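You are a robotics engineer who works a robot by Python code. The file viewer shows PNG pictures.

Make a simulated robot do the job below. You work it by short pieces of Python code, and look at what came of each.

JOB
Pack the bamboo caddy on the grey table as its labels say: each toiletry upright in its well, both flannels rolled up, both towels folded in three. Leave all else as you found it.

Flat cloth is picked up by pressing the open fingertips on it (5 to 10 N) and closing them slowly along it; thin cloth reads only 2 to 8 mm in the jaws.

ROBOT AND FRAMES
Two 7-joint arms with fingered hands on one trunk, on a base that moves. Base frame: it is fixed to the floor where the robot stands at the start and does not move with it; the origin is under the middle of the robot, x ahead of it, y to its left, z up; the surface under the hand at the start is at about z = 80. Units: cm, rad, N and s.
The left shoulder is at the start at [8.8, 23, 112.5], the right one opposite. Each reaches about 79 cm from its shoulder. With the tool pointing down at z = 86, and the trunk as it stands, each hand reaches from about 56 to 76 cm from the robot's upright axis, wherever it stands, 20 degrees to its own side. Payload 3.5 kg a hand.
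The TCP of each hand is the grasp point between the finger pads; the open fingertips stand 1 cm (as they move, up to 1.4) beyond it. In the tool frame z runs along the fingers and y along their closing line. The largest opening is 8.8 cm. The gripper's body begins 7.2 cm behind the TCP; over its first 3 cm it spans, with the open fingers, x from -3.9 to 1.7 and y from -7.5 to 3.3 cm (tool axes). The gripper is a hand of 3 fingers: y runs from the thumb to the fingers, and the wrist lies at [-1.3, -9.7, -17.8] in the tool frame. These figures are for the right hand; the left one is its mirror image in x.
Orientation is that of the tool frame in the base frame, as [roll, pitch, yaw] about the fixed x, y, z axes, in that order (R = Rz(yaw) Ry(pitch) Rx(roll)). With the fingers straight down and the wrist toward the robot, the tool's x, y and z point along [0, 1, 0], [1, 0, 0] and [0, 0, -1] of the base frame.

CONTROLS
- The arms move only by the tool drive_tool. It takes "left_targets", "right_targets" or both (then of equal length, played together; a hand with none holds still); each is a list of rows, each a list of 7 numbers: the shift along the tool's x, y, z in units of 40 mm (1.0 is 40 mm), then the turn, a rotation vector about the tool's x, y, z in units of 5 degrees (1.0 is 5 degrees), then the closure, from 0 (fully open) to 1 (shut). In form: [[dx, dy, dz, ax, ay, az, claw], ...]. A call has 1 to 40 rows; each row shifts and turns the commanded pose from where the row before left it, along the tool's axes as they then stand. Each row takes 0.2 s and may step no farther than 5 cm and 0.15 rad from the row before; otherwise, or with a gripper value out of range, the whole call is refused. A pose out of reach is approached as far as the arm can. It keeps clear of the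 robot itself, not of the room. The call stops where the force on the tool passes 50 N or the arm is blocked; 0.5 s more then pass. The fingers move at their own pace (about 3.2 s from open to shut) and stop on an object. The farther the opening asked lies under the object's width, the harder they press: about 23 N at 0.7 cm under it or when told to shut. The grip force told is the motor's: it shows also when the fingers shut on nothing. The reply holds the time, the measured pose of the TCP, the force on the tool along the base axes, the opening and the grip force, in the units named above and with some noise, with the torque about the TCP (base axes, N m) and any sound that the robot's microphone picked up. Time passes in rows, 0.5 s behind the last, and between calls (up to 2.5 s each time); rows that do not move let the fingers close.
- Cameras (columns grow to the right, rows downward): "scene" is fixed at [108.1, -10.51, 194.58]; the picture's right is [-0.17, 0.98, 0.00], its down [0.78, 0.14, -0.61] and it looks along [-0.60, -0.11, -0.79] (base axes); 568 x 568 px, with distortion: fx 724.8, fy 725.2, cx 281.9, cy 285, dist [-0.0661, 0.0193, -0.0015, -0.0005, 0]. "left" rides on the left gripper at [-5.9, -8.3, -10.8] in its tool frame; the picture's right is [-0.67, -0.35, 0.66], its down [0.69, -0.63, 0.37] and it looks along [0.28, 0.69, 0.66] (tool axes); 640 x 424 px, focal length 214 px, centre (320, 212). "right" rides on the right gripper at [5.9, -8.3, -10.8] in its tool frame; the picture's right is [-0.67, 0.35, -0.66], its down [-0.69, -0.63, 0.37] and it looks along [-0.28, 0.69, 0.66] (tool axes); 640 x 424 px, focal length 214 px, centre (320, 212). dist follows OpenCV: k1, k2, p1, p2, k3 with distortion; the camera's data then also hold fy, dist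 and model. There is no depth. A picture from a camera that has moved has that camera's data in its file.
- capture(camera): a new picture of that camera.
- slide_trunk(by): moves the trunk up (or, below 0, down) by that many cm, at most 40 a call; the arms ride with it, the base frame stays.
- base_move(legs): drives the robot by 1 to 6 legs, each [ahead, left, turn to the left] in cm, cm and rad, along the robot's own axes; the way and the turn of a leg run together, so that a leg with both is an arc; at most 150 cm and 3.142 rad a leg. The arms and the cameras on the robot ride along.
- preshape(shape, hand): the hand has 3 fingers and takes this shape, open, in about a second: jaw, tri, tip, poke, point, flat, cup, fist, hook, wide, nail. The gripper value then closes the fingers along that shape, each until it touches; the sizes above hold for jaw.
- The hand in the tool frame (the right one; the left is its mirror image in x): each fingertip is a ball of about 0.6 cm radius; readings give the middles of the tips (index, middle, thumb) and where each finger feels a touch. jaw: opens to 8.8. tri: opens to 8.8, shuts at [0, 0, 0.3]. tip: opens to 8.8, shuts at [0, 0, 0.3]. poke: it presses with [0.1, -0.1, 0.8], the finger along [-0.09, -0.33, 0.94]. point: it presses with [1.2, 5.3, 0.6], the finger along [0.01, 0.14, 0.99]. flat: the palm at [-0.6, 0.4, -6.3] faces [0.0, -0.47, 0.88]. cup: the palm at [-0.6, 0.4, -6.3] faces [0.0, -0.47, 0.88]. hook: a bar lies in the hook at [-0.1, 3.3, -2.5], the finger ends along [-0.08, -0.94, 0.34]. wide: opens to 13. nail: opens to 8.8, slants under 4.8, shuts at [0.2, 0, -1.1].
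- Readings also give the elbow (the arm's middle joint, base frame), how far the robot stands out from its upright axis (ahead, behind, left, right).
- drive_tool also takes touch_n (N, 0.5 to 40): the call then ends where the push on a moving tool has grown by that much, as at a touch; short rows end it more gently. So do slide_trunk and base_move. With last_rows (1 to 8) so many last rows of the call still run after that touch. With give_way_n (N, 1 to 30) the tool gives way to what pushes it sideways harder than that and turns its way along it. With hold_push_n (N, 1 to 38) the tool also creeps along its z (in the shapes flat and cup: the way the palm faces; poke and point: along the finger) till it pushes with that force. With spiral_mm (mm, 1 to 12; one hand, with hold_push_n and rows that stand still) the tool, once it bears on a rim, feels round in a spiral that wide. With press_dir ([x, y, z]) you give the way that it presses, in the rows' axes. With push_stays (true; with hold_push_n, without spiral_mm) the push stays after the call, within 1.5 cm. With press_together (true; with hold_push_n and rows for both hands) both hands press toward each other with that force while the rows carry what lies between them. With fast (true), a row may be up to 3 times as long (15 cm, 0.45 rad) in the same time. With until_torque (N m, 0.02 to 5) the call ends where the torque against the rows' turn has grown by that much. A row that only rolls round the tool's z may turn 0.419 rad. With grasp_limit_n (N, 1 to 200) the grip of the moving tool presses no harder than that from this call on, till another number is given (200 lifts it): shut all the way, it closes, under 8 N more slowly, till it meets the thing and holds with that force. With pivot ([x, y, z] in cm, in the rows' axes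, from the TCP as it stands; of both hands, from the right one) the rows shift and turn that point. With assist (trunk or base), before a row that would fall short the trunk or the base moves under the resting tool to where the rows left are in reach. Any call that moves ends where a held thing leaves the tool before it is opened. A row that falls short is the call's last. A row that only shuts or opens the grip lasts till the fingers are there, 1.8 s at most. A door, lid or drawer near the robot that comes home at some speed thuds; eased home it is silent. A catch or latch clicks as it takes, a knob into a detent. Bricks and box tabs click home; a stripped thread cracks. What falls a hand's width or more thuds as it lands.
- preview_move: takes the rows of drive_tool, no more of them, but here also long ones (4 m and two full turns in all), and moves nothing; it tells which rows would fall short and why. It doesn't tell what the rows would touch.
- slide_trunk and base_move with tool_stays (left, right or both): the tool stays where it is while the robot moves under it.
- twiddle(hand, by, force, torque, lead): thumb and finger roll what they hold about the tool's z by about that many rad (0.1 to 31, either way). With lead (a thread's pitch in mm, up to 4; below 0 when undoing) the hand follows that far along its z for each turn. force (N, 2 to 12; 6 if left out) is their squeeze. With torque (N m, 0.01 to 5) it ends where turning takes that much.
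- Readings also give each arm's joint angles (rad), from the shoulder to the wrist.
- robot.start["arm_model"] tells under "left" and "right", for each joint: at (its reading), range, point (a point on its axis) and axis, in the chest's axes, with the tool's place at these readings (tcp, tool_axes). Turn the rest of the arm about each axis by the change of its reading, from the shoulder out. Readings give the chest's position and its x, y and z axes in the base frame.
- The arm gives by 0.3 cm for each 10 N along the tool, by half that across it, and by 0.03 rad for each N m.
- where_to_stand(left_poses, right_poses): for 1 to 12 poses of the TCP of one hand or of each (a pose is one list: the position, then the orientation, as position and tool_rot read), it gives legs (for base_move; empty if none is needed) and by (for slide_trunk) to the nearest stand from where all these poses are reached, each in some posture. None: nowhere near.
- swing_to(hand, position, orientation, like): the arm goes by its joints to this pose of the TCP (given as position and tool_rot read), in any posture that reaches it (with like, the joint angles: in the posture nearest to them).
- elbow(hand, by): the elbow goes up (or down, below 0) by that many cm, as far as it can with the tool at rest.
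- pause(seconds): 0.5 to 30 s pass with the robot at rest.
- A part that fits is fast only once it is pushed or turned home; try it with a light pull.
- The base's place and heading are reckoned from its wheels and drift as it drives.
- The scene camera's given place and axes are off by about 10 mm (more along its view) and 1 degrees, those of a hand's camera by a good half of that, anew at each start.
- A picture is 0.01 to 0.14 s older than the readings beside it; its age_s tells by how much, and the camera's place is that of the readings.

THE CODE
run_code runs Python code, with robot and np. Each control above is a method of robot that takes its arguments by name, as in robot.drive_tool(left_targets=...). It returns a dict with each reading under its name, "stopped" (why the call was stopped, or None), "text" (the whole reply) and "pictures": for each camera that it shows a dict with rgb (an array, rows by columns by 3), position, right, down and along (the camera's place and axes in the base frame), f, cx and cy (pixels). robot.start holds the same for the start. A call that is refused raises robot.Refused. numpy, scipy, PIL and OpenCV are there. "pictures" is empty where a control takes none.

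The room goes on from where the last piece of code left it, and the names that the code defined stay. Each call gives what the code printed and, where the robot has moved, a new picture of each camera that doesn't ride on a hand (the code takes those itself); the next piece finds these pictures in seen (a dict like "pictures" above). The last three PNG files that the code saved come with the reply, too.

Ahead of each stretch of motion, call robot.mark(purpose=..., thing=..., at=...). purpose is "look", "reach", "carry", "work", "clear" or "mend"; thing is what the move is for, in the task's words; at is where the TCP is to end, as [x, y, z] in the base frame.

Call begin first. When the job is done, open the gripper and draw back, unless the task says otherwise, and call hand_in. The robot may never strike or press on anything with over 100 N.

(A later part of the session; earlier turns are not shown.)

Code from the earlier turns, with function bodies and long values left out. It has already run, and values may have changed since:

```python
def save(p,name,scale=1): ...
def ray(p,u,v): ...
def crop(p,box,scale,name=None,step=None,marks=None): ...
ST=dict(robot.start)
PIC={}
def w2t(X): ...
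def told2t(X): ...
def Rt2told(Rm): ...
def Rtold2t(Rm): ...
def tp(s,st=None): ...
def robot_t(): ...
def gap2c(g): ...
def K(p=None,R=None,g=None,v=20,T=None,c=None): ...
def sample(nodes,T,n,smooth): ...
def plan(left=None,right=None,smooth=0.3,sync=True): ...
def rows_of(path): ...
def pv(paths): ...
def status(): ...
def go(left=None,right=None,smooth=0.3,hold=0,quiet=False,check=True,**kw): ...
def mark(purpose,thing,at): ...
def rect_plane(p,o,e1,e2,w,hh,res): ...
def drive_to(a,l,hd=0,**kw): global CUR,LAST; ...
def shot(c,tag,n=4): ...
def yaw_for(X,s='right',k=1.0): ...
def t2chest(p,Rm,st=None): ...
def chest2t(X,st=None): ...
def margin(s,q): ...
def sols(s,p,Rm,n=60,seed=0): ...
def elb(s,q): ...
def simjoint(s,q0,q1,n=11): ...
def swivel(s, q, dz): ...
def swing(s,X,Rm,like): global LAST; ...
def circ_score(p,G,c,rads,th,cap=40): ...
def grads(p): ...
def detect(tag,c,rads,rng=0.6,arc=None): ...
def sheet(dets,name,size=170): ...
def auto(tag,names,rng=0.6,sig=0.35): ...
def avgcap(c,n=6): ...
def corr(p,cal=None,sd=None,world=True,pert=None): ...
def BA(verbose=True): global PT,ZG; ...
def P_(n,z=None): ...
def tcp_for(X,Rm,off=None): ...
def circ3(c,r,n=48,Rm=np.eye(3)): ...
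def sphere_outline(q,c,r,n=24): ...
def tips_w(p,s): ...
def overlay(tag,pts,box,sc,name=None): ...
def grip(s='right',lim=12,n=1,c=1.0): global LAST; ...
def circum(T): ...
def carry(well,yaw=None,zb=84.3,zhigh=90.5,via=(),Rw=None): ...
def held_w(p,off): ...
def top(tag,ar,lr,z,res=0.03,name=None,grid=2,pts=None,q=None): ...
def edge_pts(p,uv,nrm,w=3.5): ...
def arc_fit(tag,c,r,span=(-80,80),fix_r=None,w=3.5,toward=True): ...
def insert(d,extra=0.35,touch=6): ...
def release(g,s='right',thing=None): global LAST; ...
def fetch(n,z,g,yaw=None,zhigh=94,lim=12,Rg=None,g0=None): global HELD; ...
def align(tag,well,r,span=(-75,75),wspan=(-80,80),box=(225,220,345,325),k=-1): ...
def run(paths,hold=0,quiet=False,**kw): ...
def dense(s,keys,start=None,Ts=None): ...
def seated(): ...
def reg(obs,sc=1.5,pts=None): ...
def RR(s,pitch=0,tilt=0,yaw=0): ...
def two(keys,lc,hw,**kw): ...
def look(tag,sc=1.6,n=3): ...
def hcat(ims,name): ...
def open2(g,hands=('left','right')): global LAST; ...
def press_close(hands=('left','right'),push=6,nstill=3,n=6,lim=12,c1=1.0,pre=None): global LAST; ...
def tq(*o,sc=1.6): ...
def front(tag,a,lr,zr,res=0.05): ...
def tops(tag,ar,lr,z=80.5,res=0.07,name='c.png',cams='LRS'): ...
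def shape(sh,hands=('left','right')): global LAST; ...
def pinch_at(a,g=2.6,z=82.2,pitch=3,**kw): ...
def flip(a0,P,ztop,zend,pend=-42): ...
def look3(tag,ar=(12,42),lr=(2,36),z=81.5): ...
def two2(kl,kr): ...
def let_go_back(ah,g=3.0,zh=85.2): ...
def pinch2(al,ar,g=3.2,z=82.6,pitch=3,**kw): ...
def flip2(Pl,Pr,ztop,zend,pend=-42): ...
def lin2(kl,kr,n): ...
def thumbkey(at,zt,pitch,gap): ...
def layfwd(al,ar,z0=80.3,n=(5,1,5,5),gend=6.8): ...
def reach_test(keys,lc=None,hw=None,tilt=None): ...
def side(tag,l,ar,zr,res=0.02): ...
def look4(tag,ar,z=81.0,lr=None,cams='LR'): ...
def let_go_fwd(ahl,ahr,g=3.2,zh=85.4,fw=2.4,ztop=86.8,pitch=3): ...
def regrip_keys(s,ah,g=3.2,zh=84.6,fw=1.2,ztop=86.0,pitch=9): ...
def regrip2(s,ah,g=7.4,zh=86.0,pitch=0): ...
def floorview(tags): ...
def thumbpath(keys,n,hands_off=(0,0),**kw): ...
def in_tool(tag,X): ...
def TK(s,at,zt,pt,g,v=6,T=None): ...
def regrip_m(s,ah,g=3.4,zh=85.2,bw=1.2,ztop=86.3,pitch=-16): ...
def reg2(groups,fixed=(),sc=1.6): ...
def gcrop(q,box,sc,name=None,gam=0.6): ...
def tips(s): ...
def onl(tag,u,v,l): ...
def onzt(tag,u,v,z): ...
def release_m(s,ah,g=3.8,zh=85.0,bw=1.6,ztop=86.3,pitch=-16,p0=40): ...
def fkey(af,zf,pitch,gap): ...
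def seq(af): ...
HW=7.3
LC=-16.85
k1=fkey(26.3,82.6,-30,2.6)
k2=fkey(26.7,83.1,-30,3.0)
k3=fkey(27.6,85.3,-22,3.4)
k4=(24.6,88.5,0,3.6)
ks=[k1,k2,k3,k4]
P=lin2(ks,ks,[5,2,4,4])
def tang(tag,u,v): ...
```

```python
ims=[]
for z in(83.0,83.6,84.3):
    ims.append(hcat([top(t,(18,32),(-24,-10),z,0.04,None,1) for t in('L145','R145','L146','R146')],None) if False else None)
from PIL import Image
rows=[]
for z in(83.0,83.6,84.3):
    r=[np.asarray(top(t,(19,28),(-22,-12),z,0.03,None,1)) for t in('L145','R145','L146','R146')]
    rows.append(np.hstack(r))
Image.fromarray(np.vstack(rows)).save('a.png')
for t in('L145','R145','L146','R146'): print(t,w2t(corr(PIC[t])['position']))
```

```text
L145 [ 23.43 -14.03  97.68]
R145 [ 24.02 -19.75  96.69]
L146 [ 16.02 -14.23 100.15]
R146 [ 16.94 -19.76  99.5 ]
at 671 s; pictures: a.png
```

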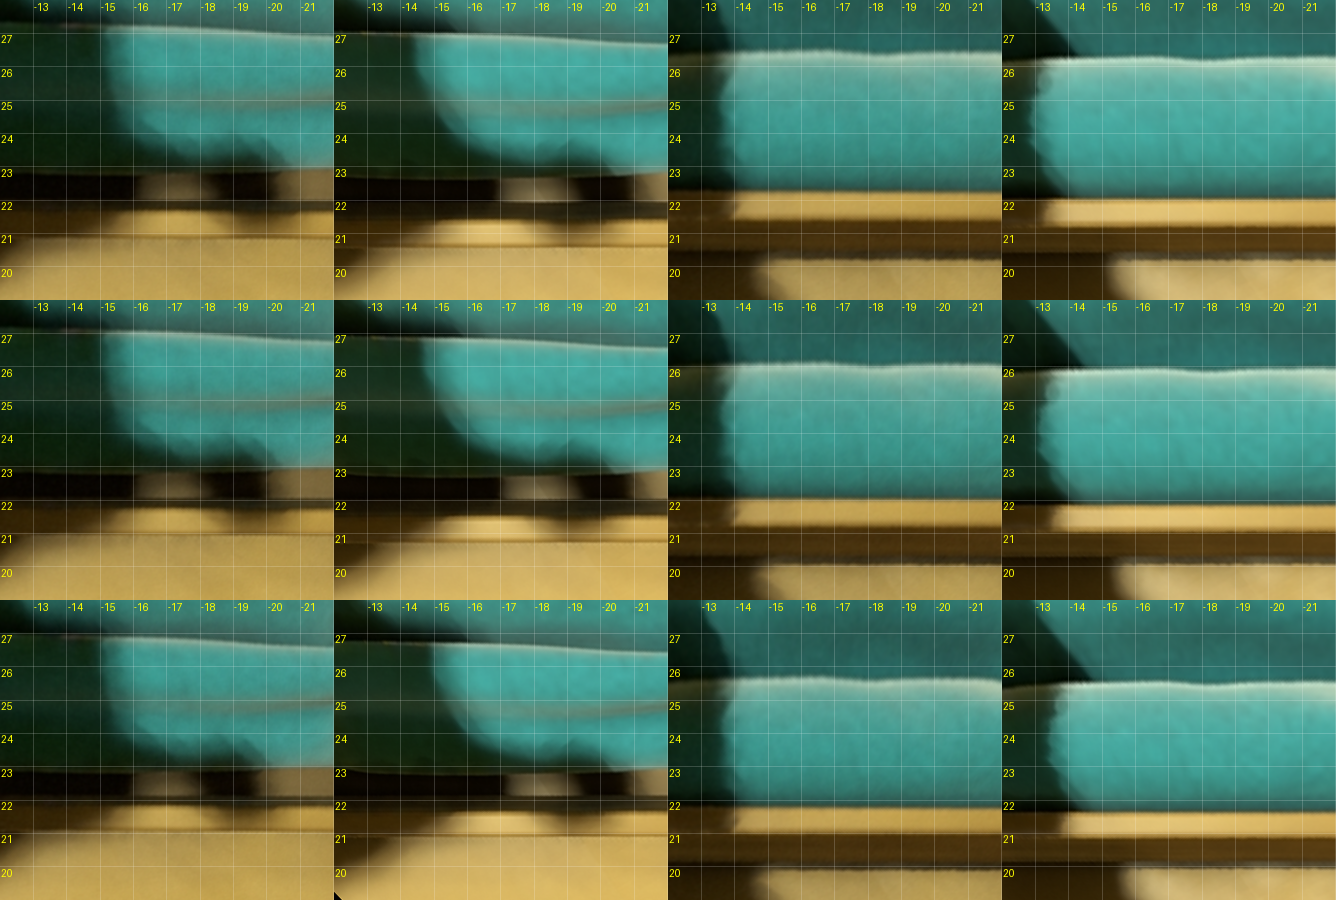

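```python
mark('work','teal flannel',(24.9,LC+HW,83.5))
ks=[fkey(23.6,85.6,-20,2.4),fkey(23.7,84.15,-20,2.4),fkey(26.2,83.95,-18,2.4),fkey(26.65,83.7,-6,2.4),fkey(26.7,83.3,3,2.4)]
print(np.round(ks,2))
P=lin2(ks,ks,[4,3,6,3,3]);print(pv(P)['text'][:40])
run(P,hold=1)
for s in('left','right'): print(s,tips(s))
look4('147',(16,38),83.5,cams='LRS')
```

```text
[[ 22.03  86.54 -20.     2.4 ]
 [ 22.13  85.09 -20.     2.4 ]
 [ 24.6   84.84 -18.     2.4 ]
 [ 24.9   84.24  -6.     2.4 ]
 [ 24.88  83.56   3.     2.4 ]]
every row is in reach
left fingertips at
  left [24.9  -9.59 83.59] z [ 0.05 -0.14 -0.99] y [ 1.   -0.    0.05] F [1.61 0.12 0.2 ] gap 2.46 grip 0.0 elbow [  8.04  20.75 110.2 ]
  right [ 24.82 -24.18  83.6 ] z [ 0.05  0.13 -0.99] y [1.   0.   0.05] F [0.31 0.47 1.8 ] gap 2.58 grip 0.0 elbow [  6.09 -55.13 105.6 ]
  t 675.8 stopped None robot [-28.   -16.45  -0.01] trunk [-19.1, 26.4] {'left_touch': [None, None, [0.11, -3.21, -0.9]], 'right_touch': [None, None, [-0.13, -3.13, -0.94]]}
left [[ 26.77 -10.2   83.5 ]
 [ 26.73  -8.74  83.25]
 [ 23.06  -9.62  83.32]]
right [[ 26.6  -23.59  83.47]
 [ 26.66 -25.07  83.3 ]
 [ 22.93 -24.14  83.22]]
at 676 s; pictures: scene, a.png, b.png, c.png
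```

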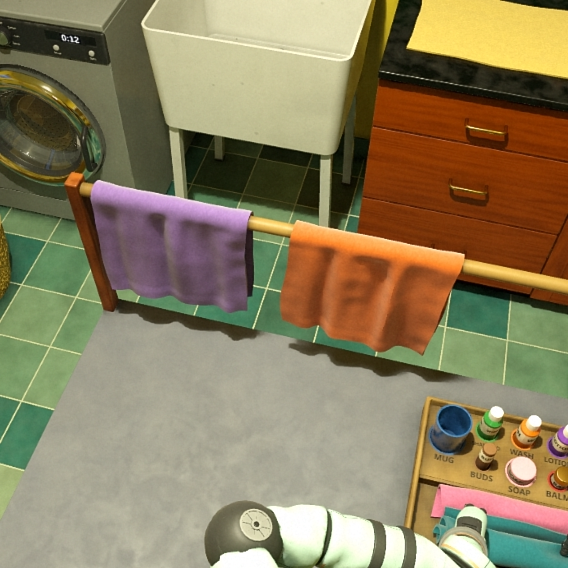

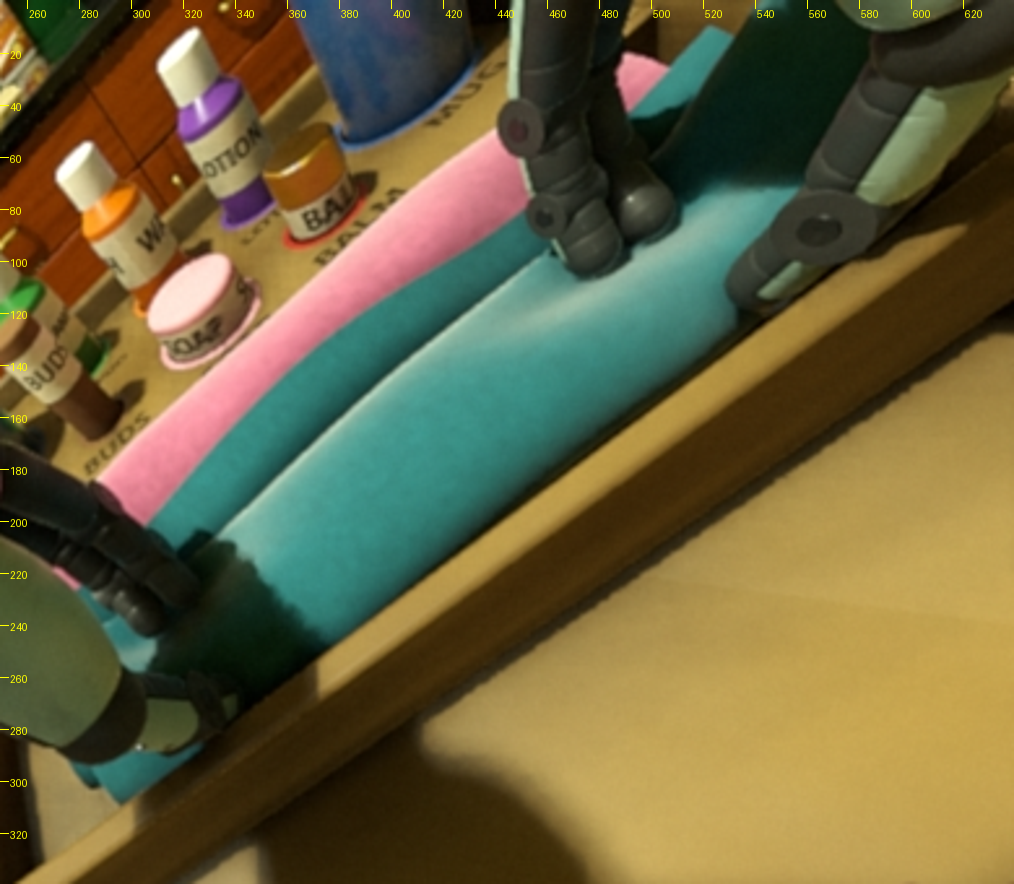

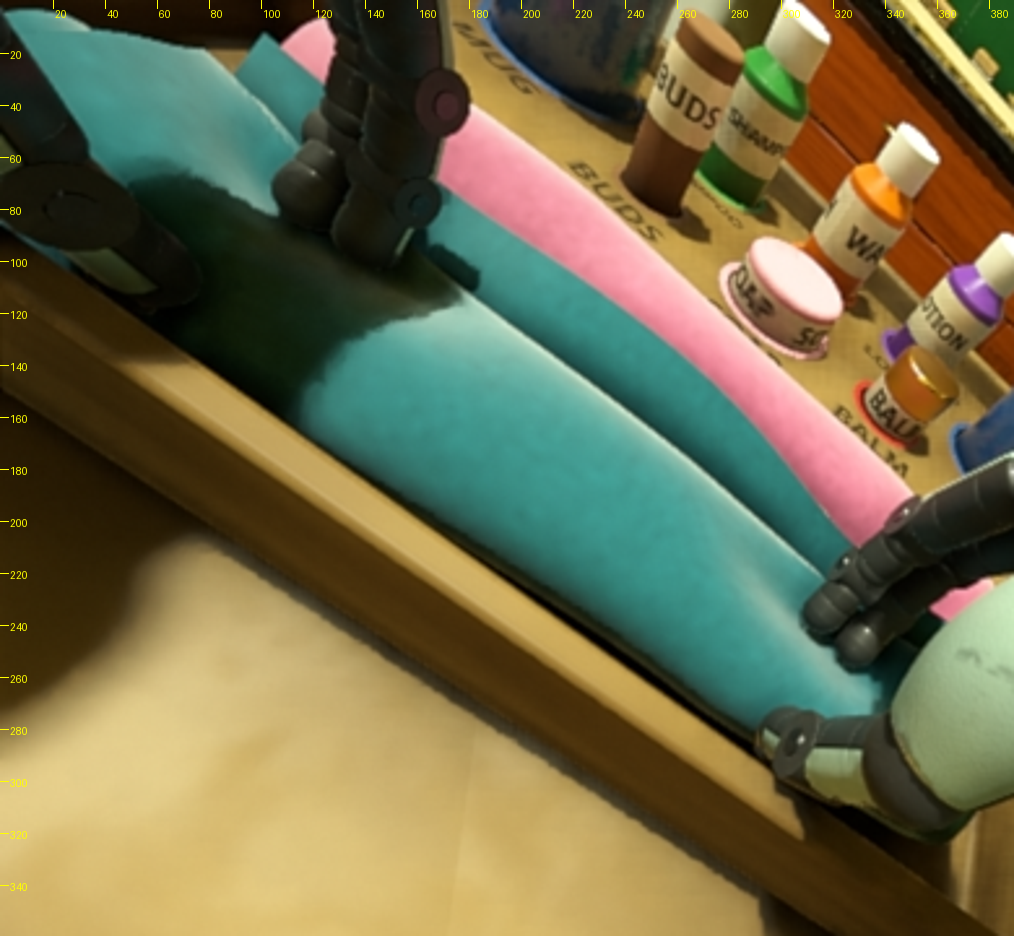

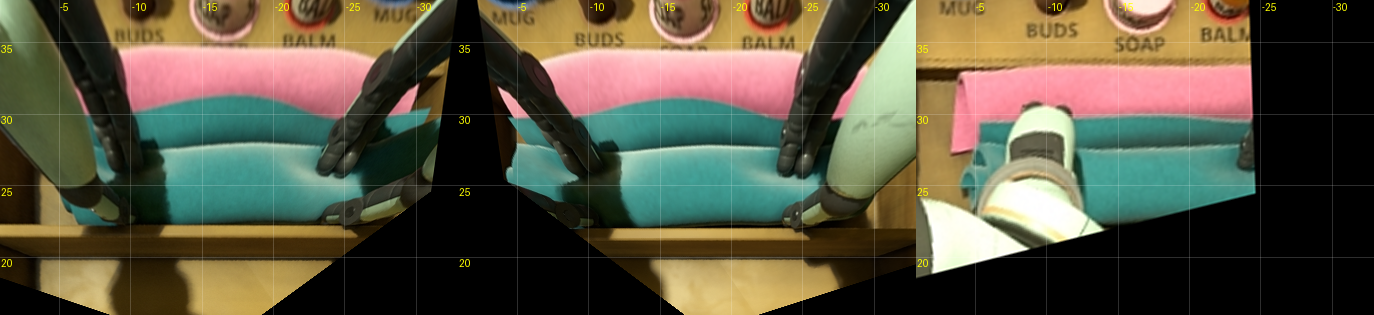

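```python
ks=[(25.0,83.15,6,1.5),(24.9,83.1,6,-1)]
print(gap2c(-1),gap2c(0))
ks=[(25.0,83.15,6,1.5),(24.9,83.1,6,0)]
P=lin2(ks,ks,[3,3])
run(P,hold=3,grasp_limit_n=15)
for s in('left','right'): print(s,tips(s),ST[s+'_fingertips'])
look4('148',(16,38),83.5,cams='LRS')
```

```text
1.0 1.0
  left [24.96 -9.61 83.12] z [ 0.1  -0.14 -0.99] y [0.99 0.   0.1 ] F [ 1.28 -0.76  1.4 ] gap 0.87 grip 14.7 elbow [  8.18  20.57 109.7 ]
  right [ 24.91 -24.18  83.18] z [ 0.11  0.14 -0.98] y [ 0.99 -0.    0.11] F [-0.39  1.45  5.5 ] gap 0.73 grip 15.3 elbow [  5.82 -55.29 104.7 ]
  t 678.4 stopped None robot [-28.   -16.45  -0.01] trunk [-19.1, 26.4] {'left_mean force': [-1.06, 1.08, 1.11], 'right_mean force': [0.05, -1.63, 5.25]}
left [[ 25.87 -10.15  82.97]
 [ 25.9   -8.69  82.87]
 [ 24.57  -9.75  83.04]] [[-0.5, 0.89, 0.32], [0.95, 0.91, 0.22], [-0.13, -0.4, 0.06]]
right [[ 25.79 -23.65  83.06]
 [ 25.73 -25.07  82.88]
 [ 24.3  -23.89  82.99]] [[0.49, 0.86, 0.28], [-0.94, 0.79, 0.26], [0.26, -0.62, 0.16]]
at 679 s; pictures: scene, a.png, b.png, c.png
```

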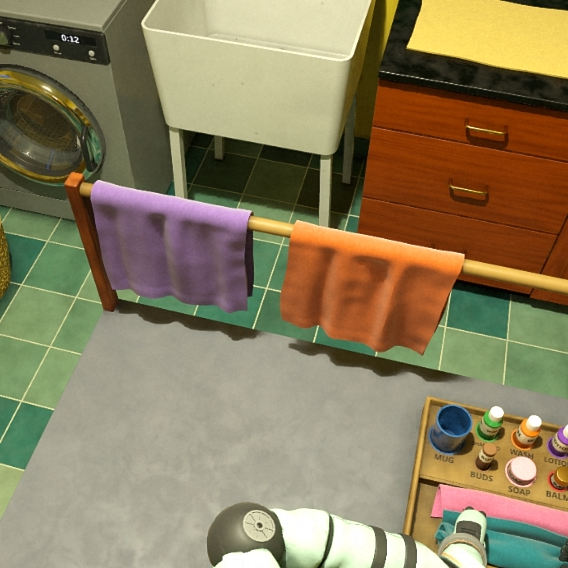

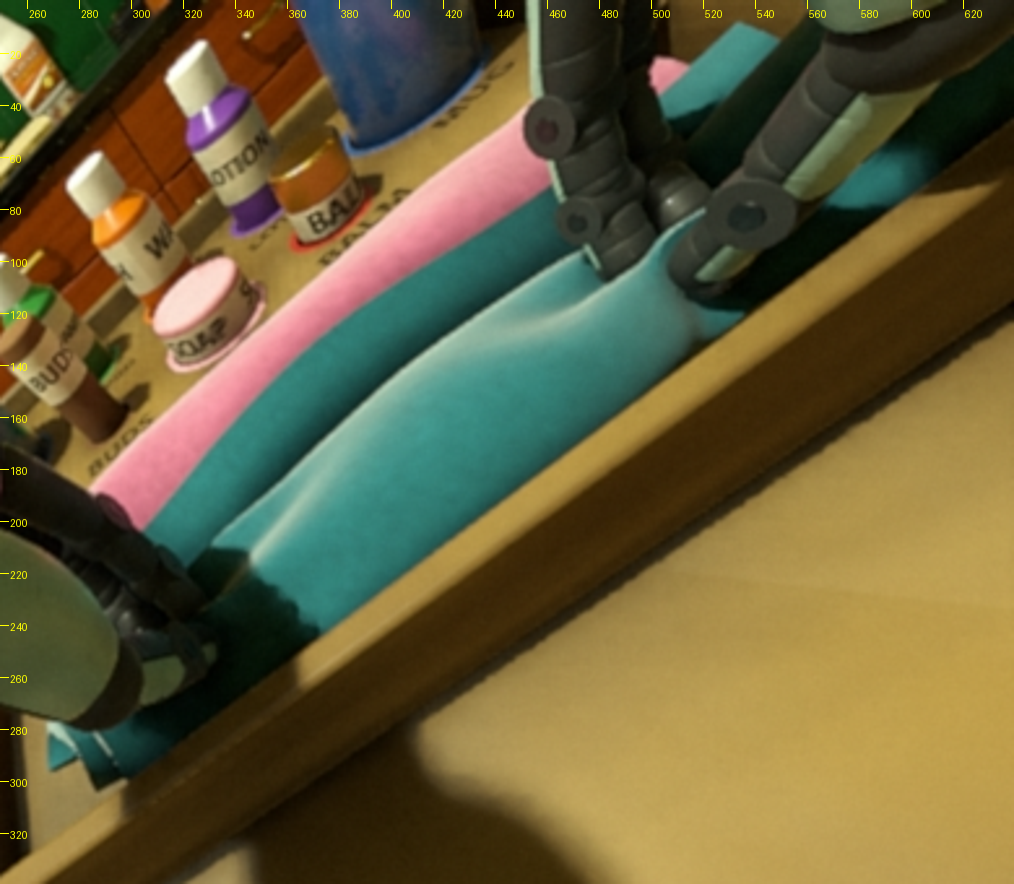

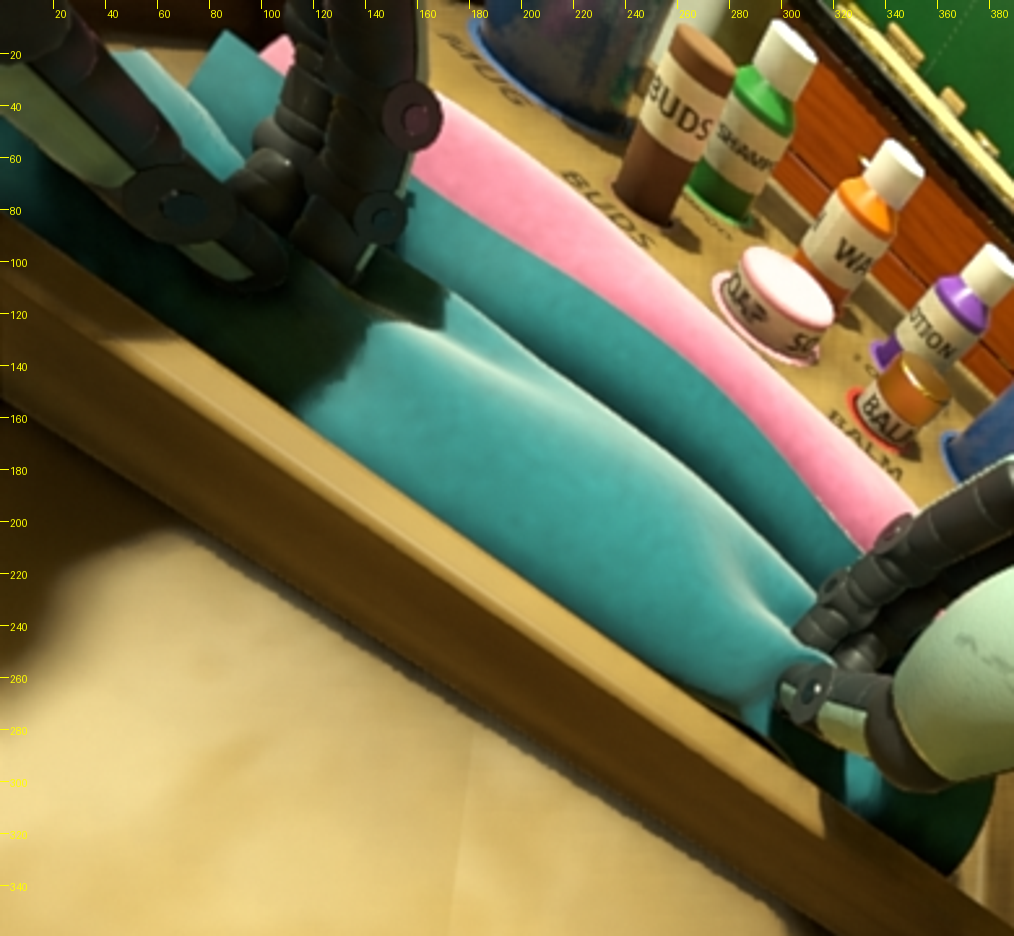

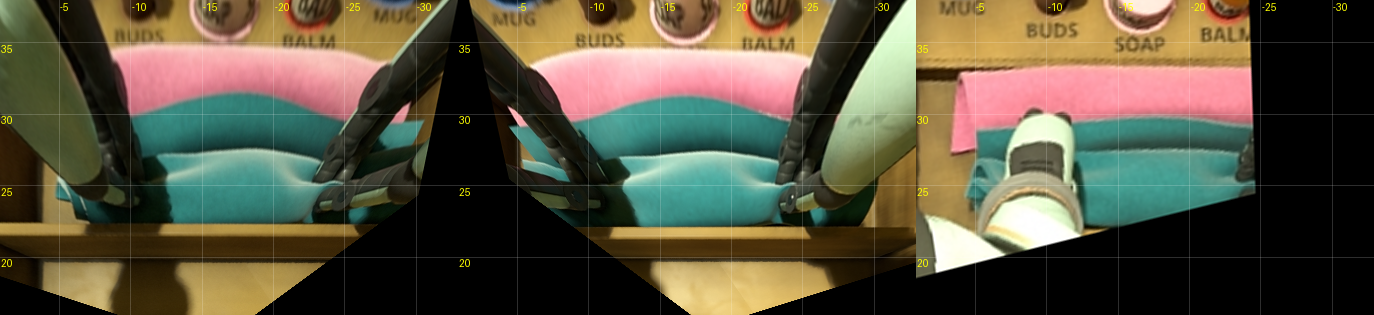

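```python
mark('work','teal flannel',(25.9,LC+HW,83.4))
ks=[(24.4,84.2,0,0),(24.2,85.0,-14,0),(24.8,85.1,-28,0)]
P=lin2(ks,ks,[3,3,3]);print(pv(P)['text'][:25])
run(P,hold=1)
for s in('left','right'): print(s,tips(s),ST[s+'_fingertips'])
look4('149',(16,38),83.5,cams='LRS')
```

```text
every row is in reach
lef
  left [24.74 -9.59 85.09] z [-0.46 -0.14 -0.87] y [ 0.88 -0.   -0.47] F [-0.04 -1.84  1.  ] gap 0.56 grip 15.2 elbow [  9.42  17.96 112.8 ]
  right [ 24.81 -24.08  85.01] z [-0.46  0.14 -0.88] y [ 0.88  0.   -0.47] F [-1.38  2.78  2.8 ] gap 0.56 grip 15.2 elbow [  8.28 -51.84 108.5 ]
  t 681.2 stopped None robot [-28.01 -16.45  -0.01] trunk [-19.1, 26.4] {}
left [[25.33 -9.97 84.52]
 [25.17 -8.73 84.5 ]
 [24.38 -9.63 85.2 ]] [[-0.34, 0.79, 0.28], [0.9, 0.65, 0.2], [-0.03, -0.37, 0.08]]
right [[ 25.27 -23.56  84.44]
 [ 25.14 -24.95  84.45]
 [ 24.14 -23.99  85.21]] [[0.47, 0.68, 0.36], [-0.91, 0.55, 0.21], [0.08, -0.68, 0.15]]
at 681 s; pictures: scene, a.png, b.png, c.png
```

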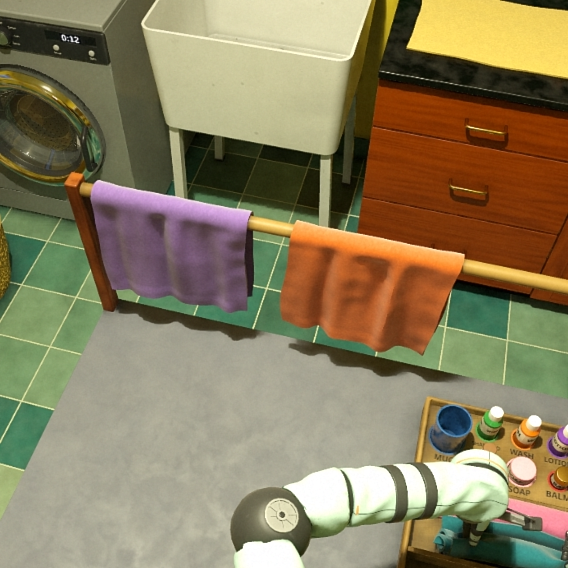

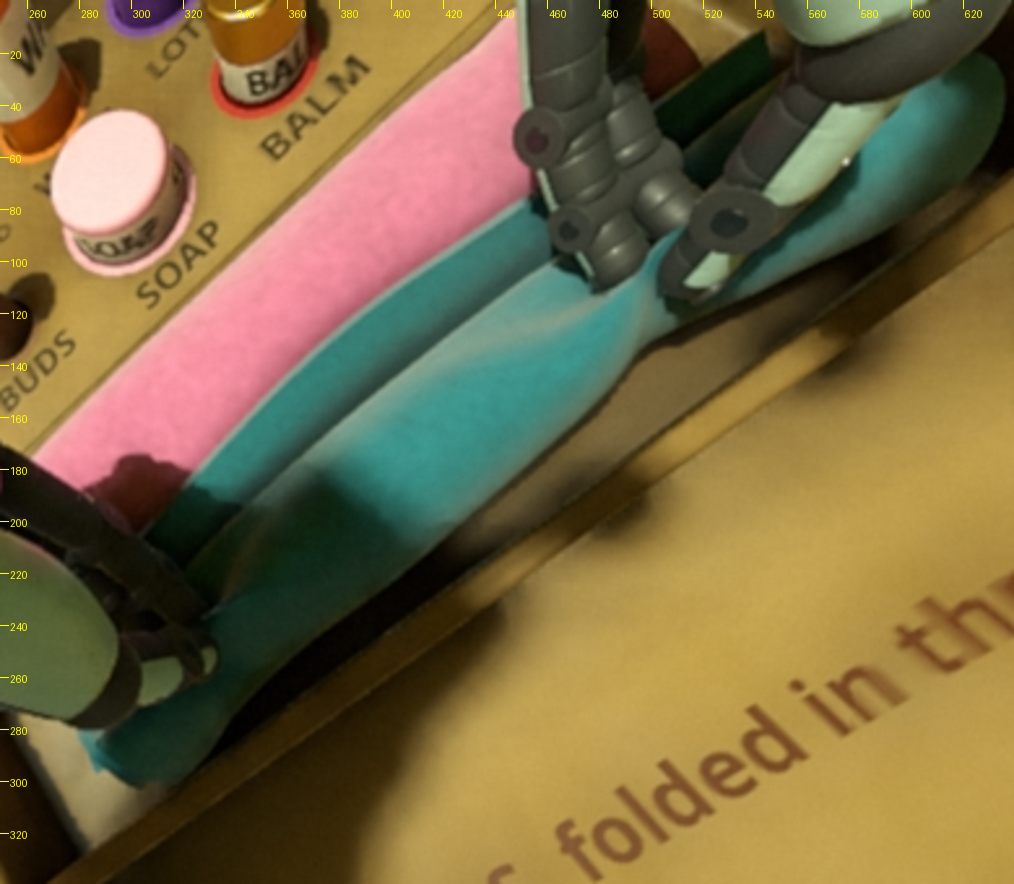

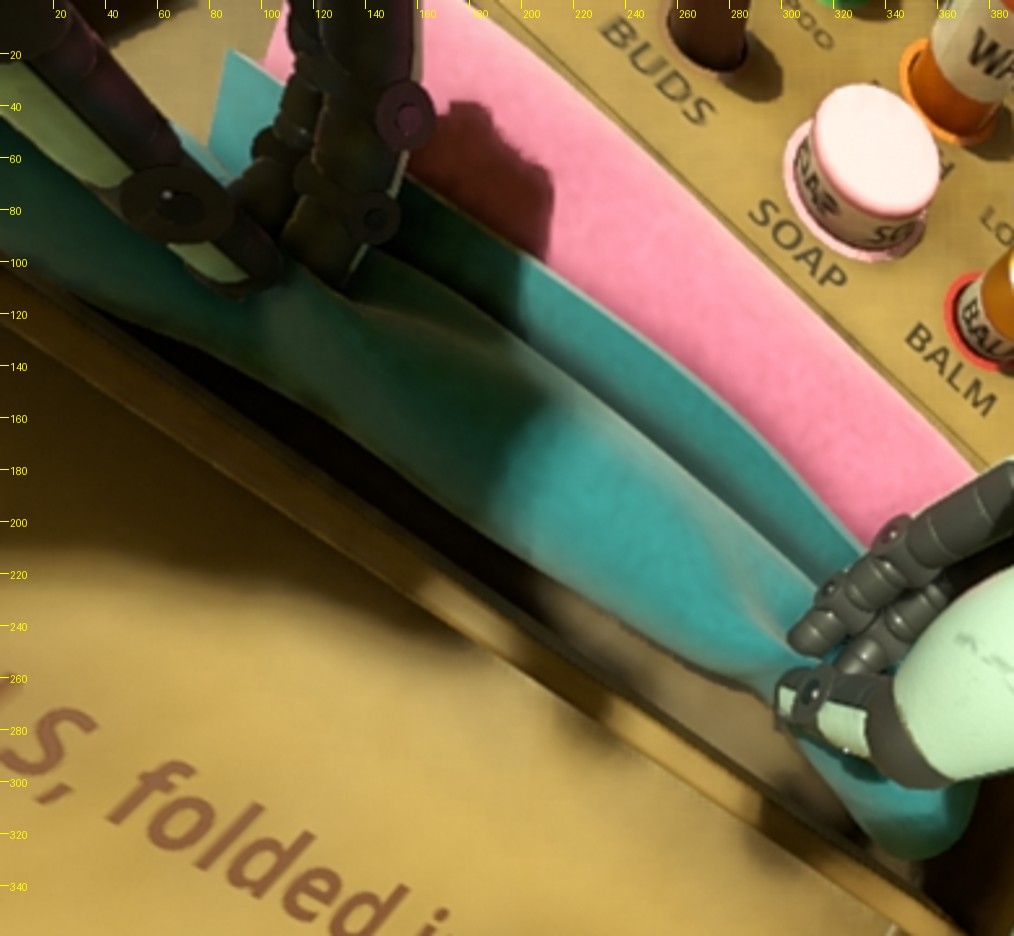

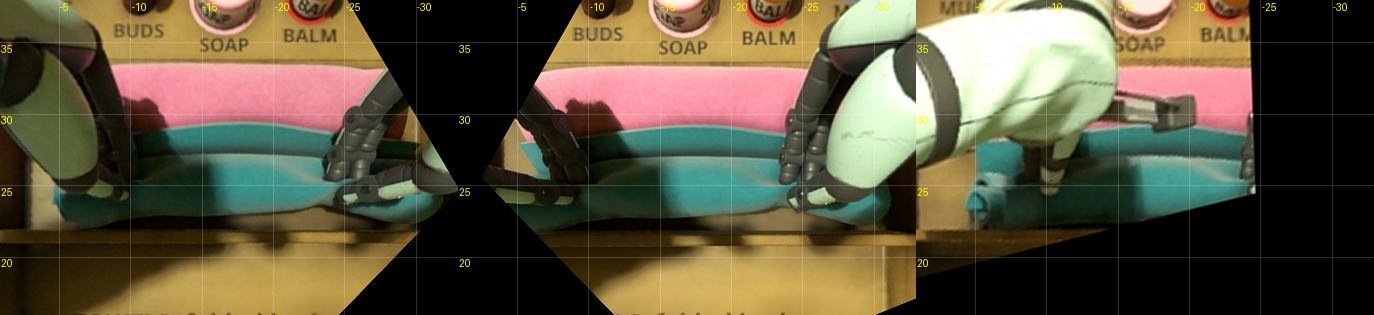

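```python
ks=[(24.6,85.9,-34,0),(25.6,85.9,-40,0),(26.7,85.2,-40,0),(26.7,84.2,-36,0),(26.0,83.45,-30,0)]
P=lin2(ks,ks,[2,2,3,2,3]);print(pv(P)['text'][:25])
run(P,hold=1)
for s in('left','right'): print(s,tips(s),ST[s+'_fingertips'])
look4('150',(16,38),83.0,cams='LRS')
```

```text
every row is in reach
lef
  left [26.02 -9.52 83.52] z [-0.49 -0.14 -0.86] y [ 0.87 -0.   -0.5 ] F [ 0.35 -1.25  2.8 ] gap 0.56 grip 15.3 elbow [  9.87  16.73 111.5 ]
  right [ 26.03 -24.11  83.52] z [-0.5   0.14 -0.86] y [ 0.86 -0.   -0.5 ] F [-2.14  2.02  4.5 ] gap 0.5 grip 14.9 elbow [  8.81 -50.4  107.7 ]
  t 684.2 stopped None robot [-28.   -16.45  -0.01] trunk [-19.1, 26.4] {}
left [[26.59 -9.89 82.93]
 [26.43 -8.65 82.92]
 [25.66 -9.56 83.64]] [[-0.34, 0.79, 0.28], [0.9, 0.65, 0.2], [-0.03, -0.37, 0.08]]
right [[ 26.47 -23.6   82.92]
 [ 26.25 -25.    83.01]
 [ 25.37 -24.01  83.74]] [[0.47, 0.68, 0.36], [-0.92, 0.45, 0.21], [0.08, -0.68, 0.15]]
at 684 s; pictures: scene, a.png, b.png, c.png
```

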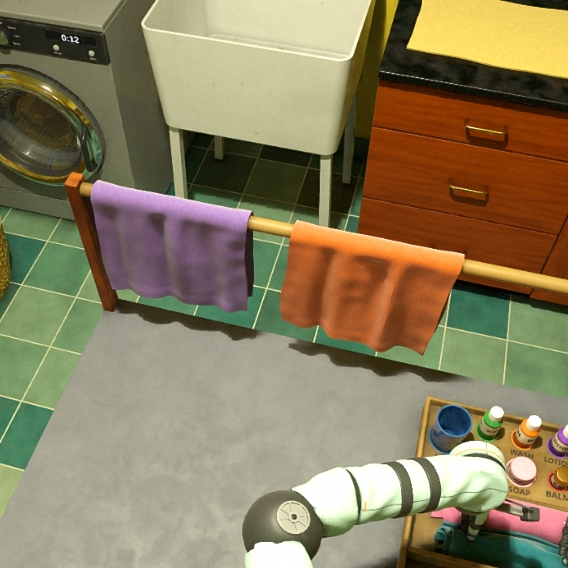

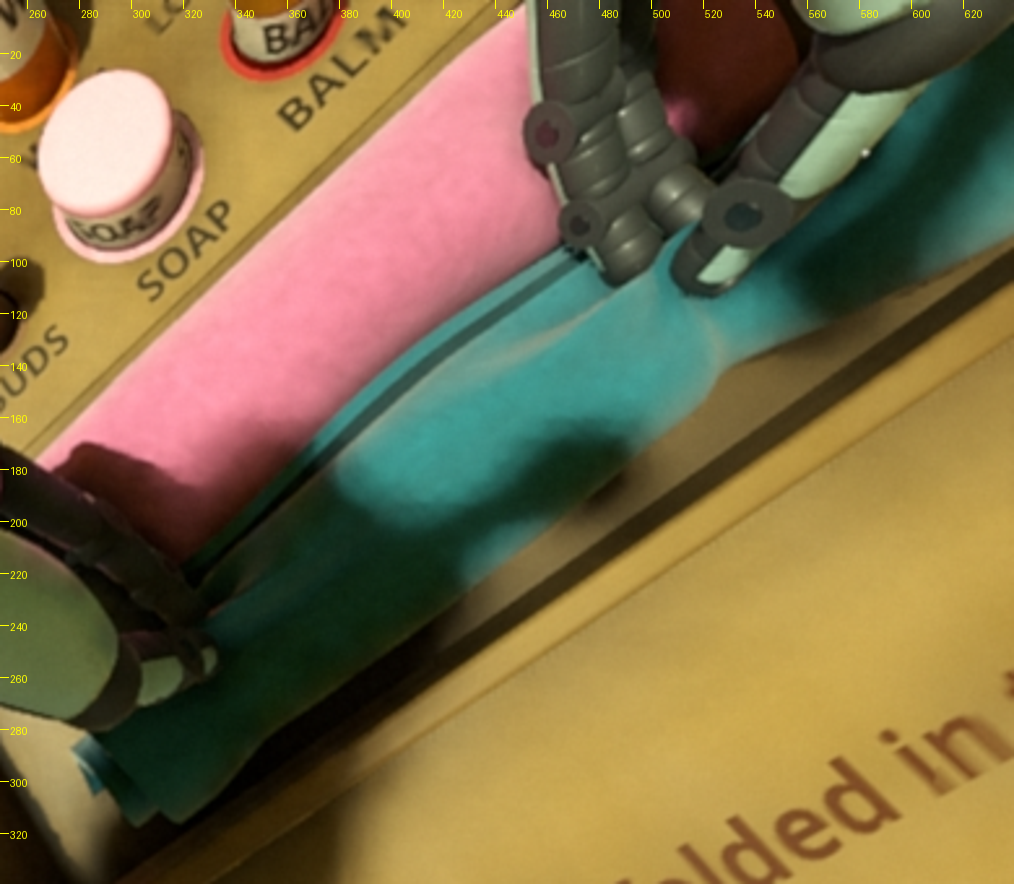

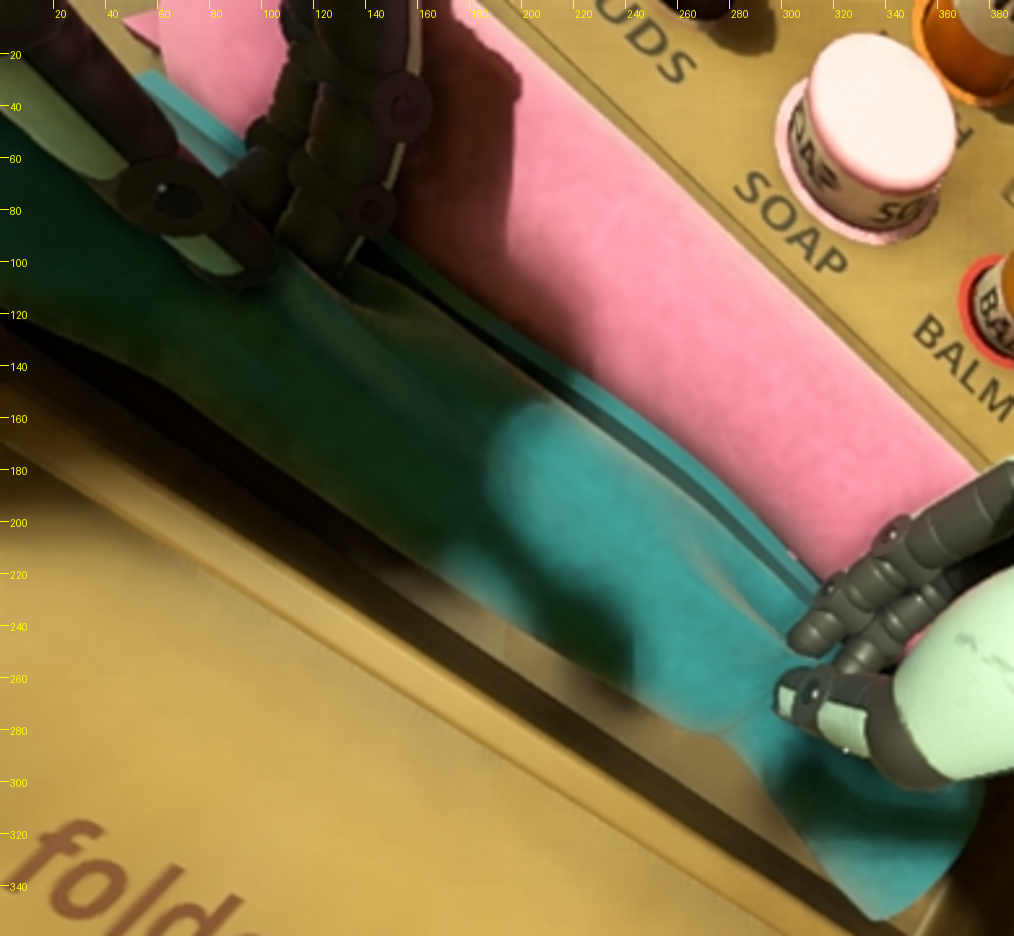

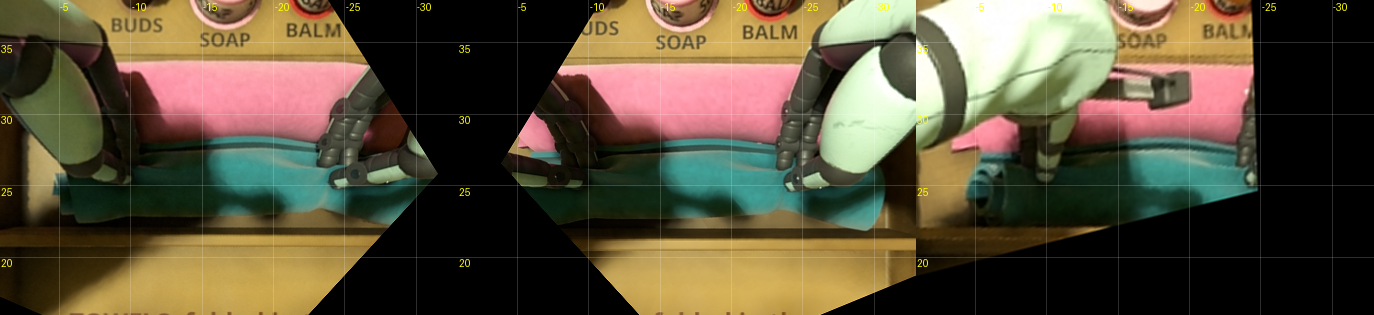

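```python
mark('clear','teal flannel',(23.5,LC+HW,90))
k0=(25.55,83.4,-31,0)
k1=fkey(26.05,82.75,-31,2.4);k2=fkey(26.4,83.3,-30,2.8);k3=fkey(27.2,85.5,-22,3.4);k4=(23.5,90,0,3.6)
ks=[k0,k1,k2,k3,k4]
P=lin2(ks,ks,[2,6,2,4,4]);print(pv(P)['text'][:25])
run(P,hold=1)
look4('151',(16,38),83.0,cams='LRS')
```

```text
every row is in reach
lef
  left [23.59 -9.54 89.87] z [ 0.   -0.14 -0.99] y [ 1. -0.  0.] F [0.51 1.02 1.2 ] gap 3.58 grip 0.1 elbow [  7.67  21.08 116.1 ]
  right [ 23.55 -24.23  89.93] z [ 0.    0.14 -0.99] y [1. 0. 0.] F [-1.34  1.06  1.4 ] gap 3.47 grip 0.1 elbow [  6.51 -55.66 111.  ]
  t 688.4 stopped None robot [-28.   -16.45  -0.01] trunk [-19.1, 26.4] {}
at 688 s; pictures: scene, a.png, b.png, c.png
```

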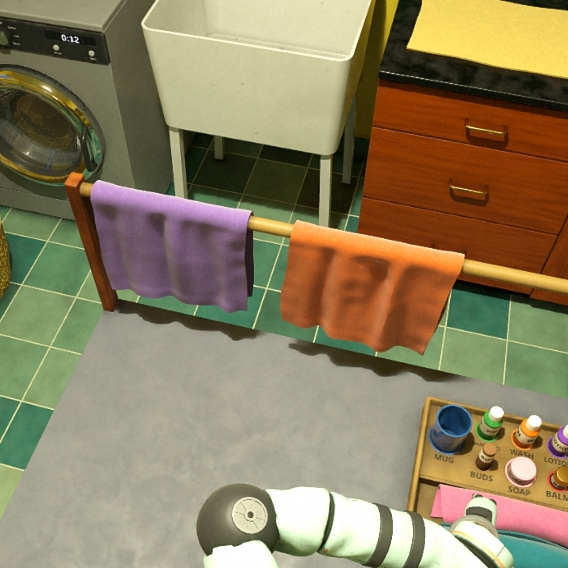

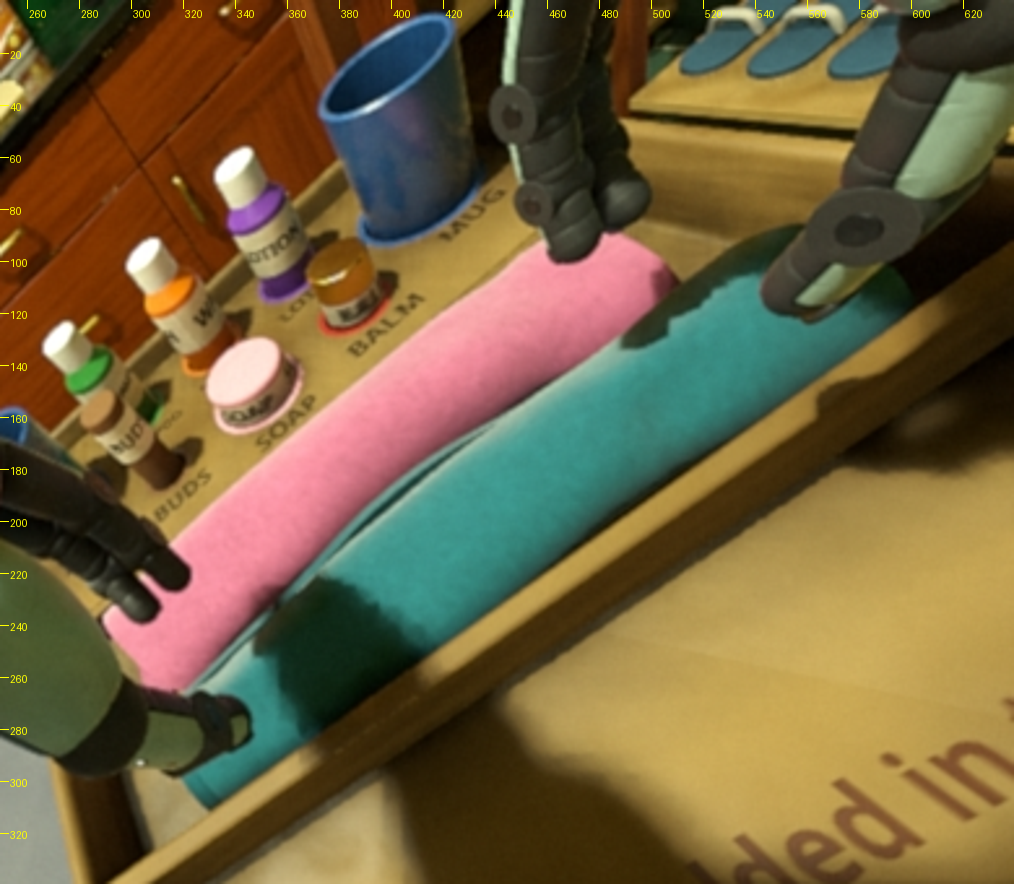

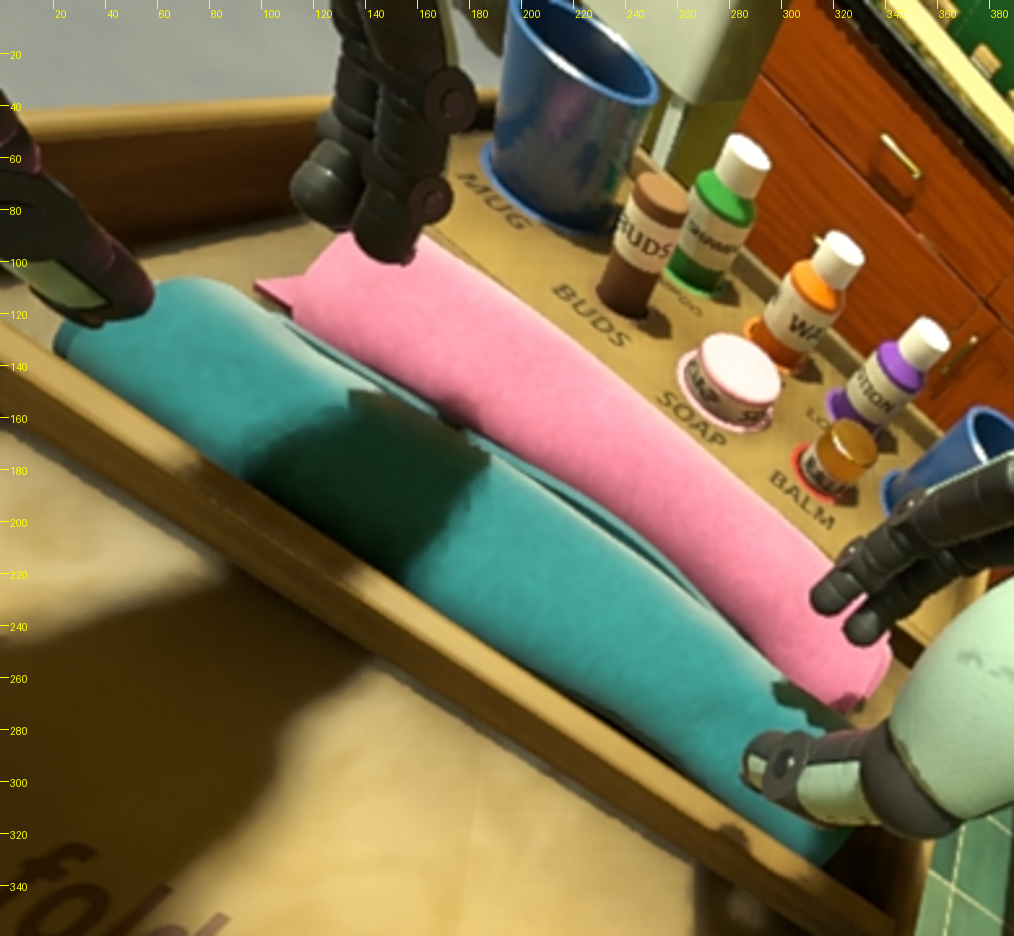

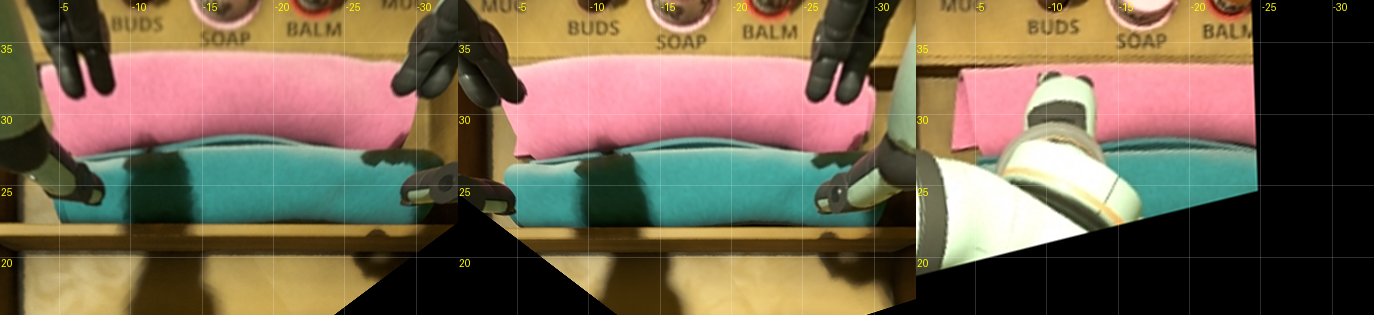

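```python
save(PIC['L151'],'a.png',1.6);save(PIC['R151'],'b.png',1.6)
crop(PIC['S151'],(50,150,500,380),2.6,'c.png',20)
```

```text
at 688 s; pictures: a.png, b.png, c.png
```

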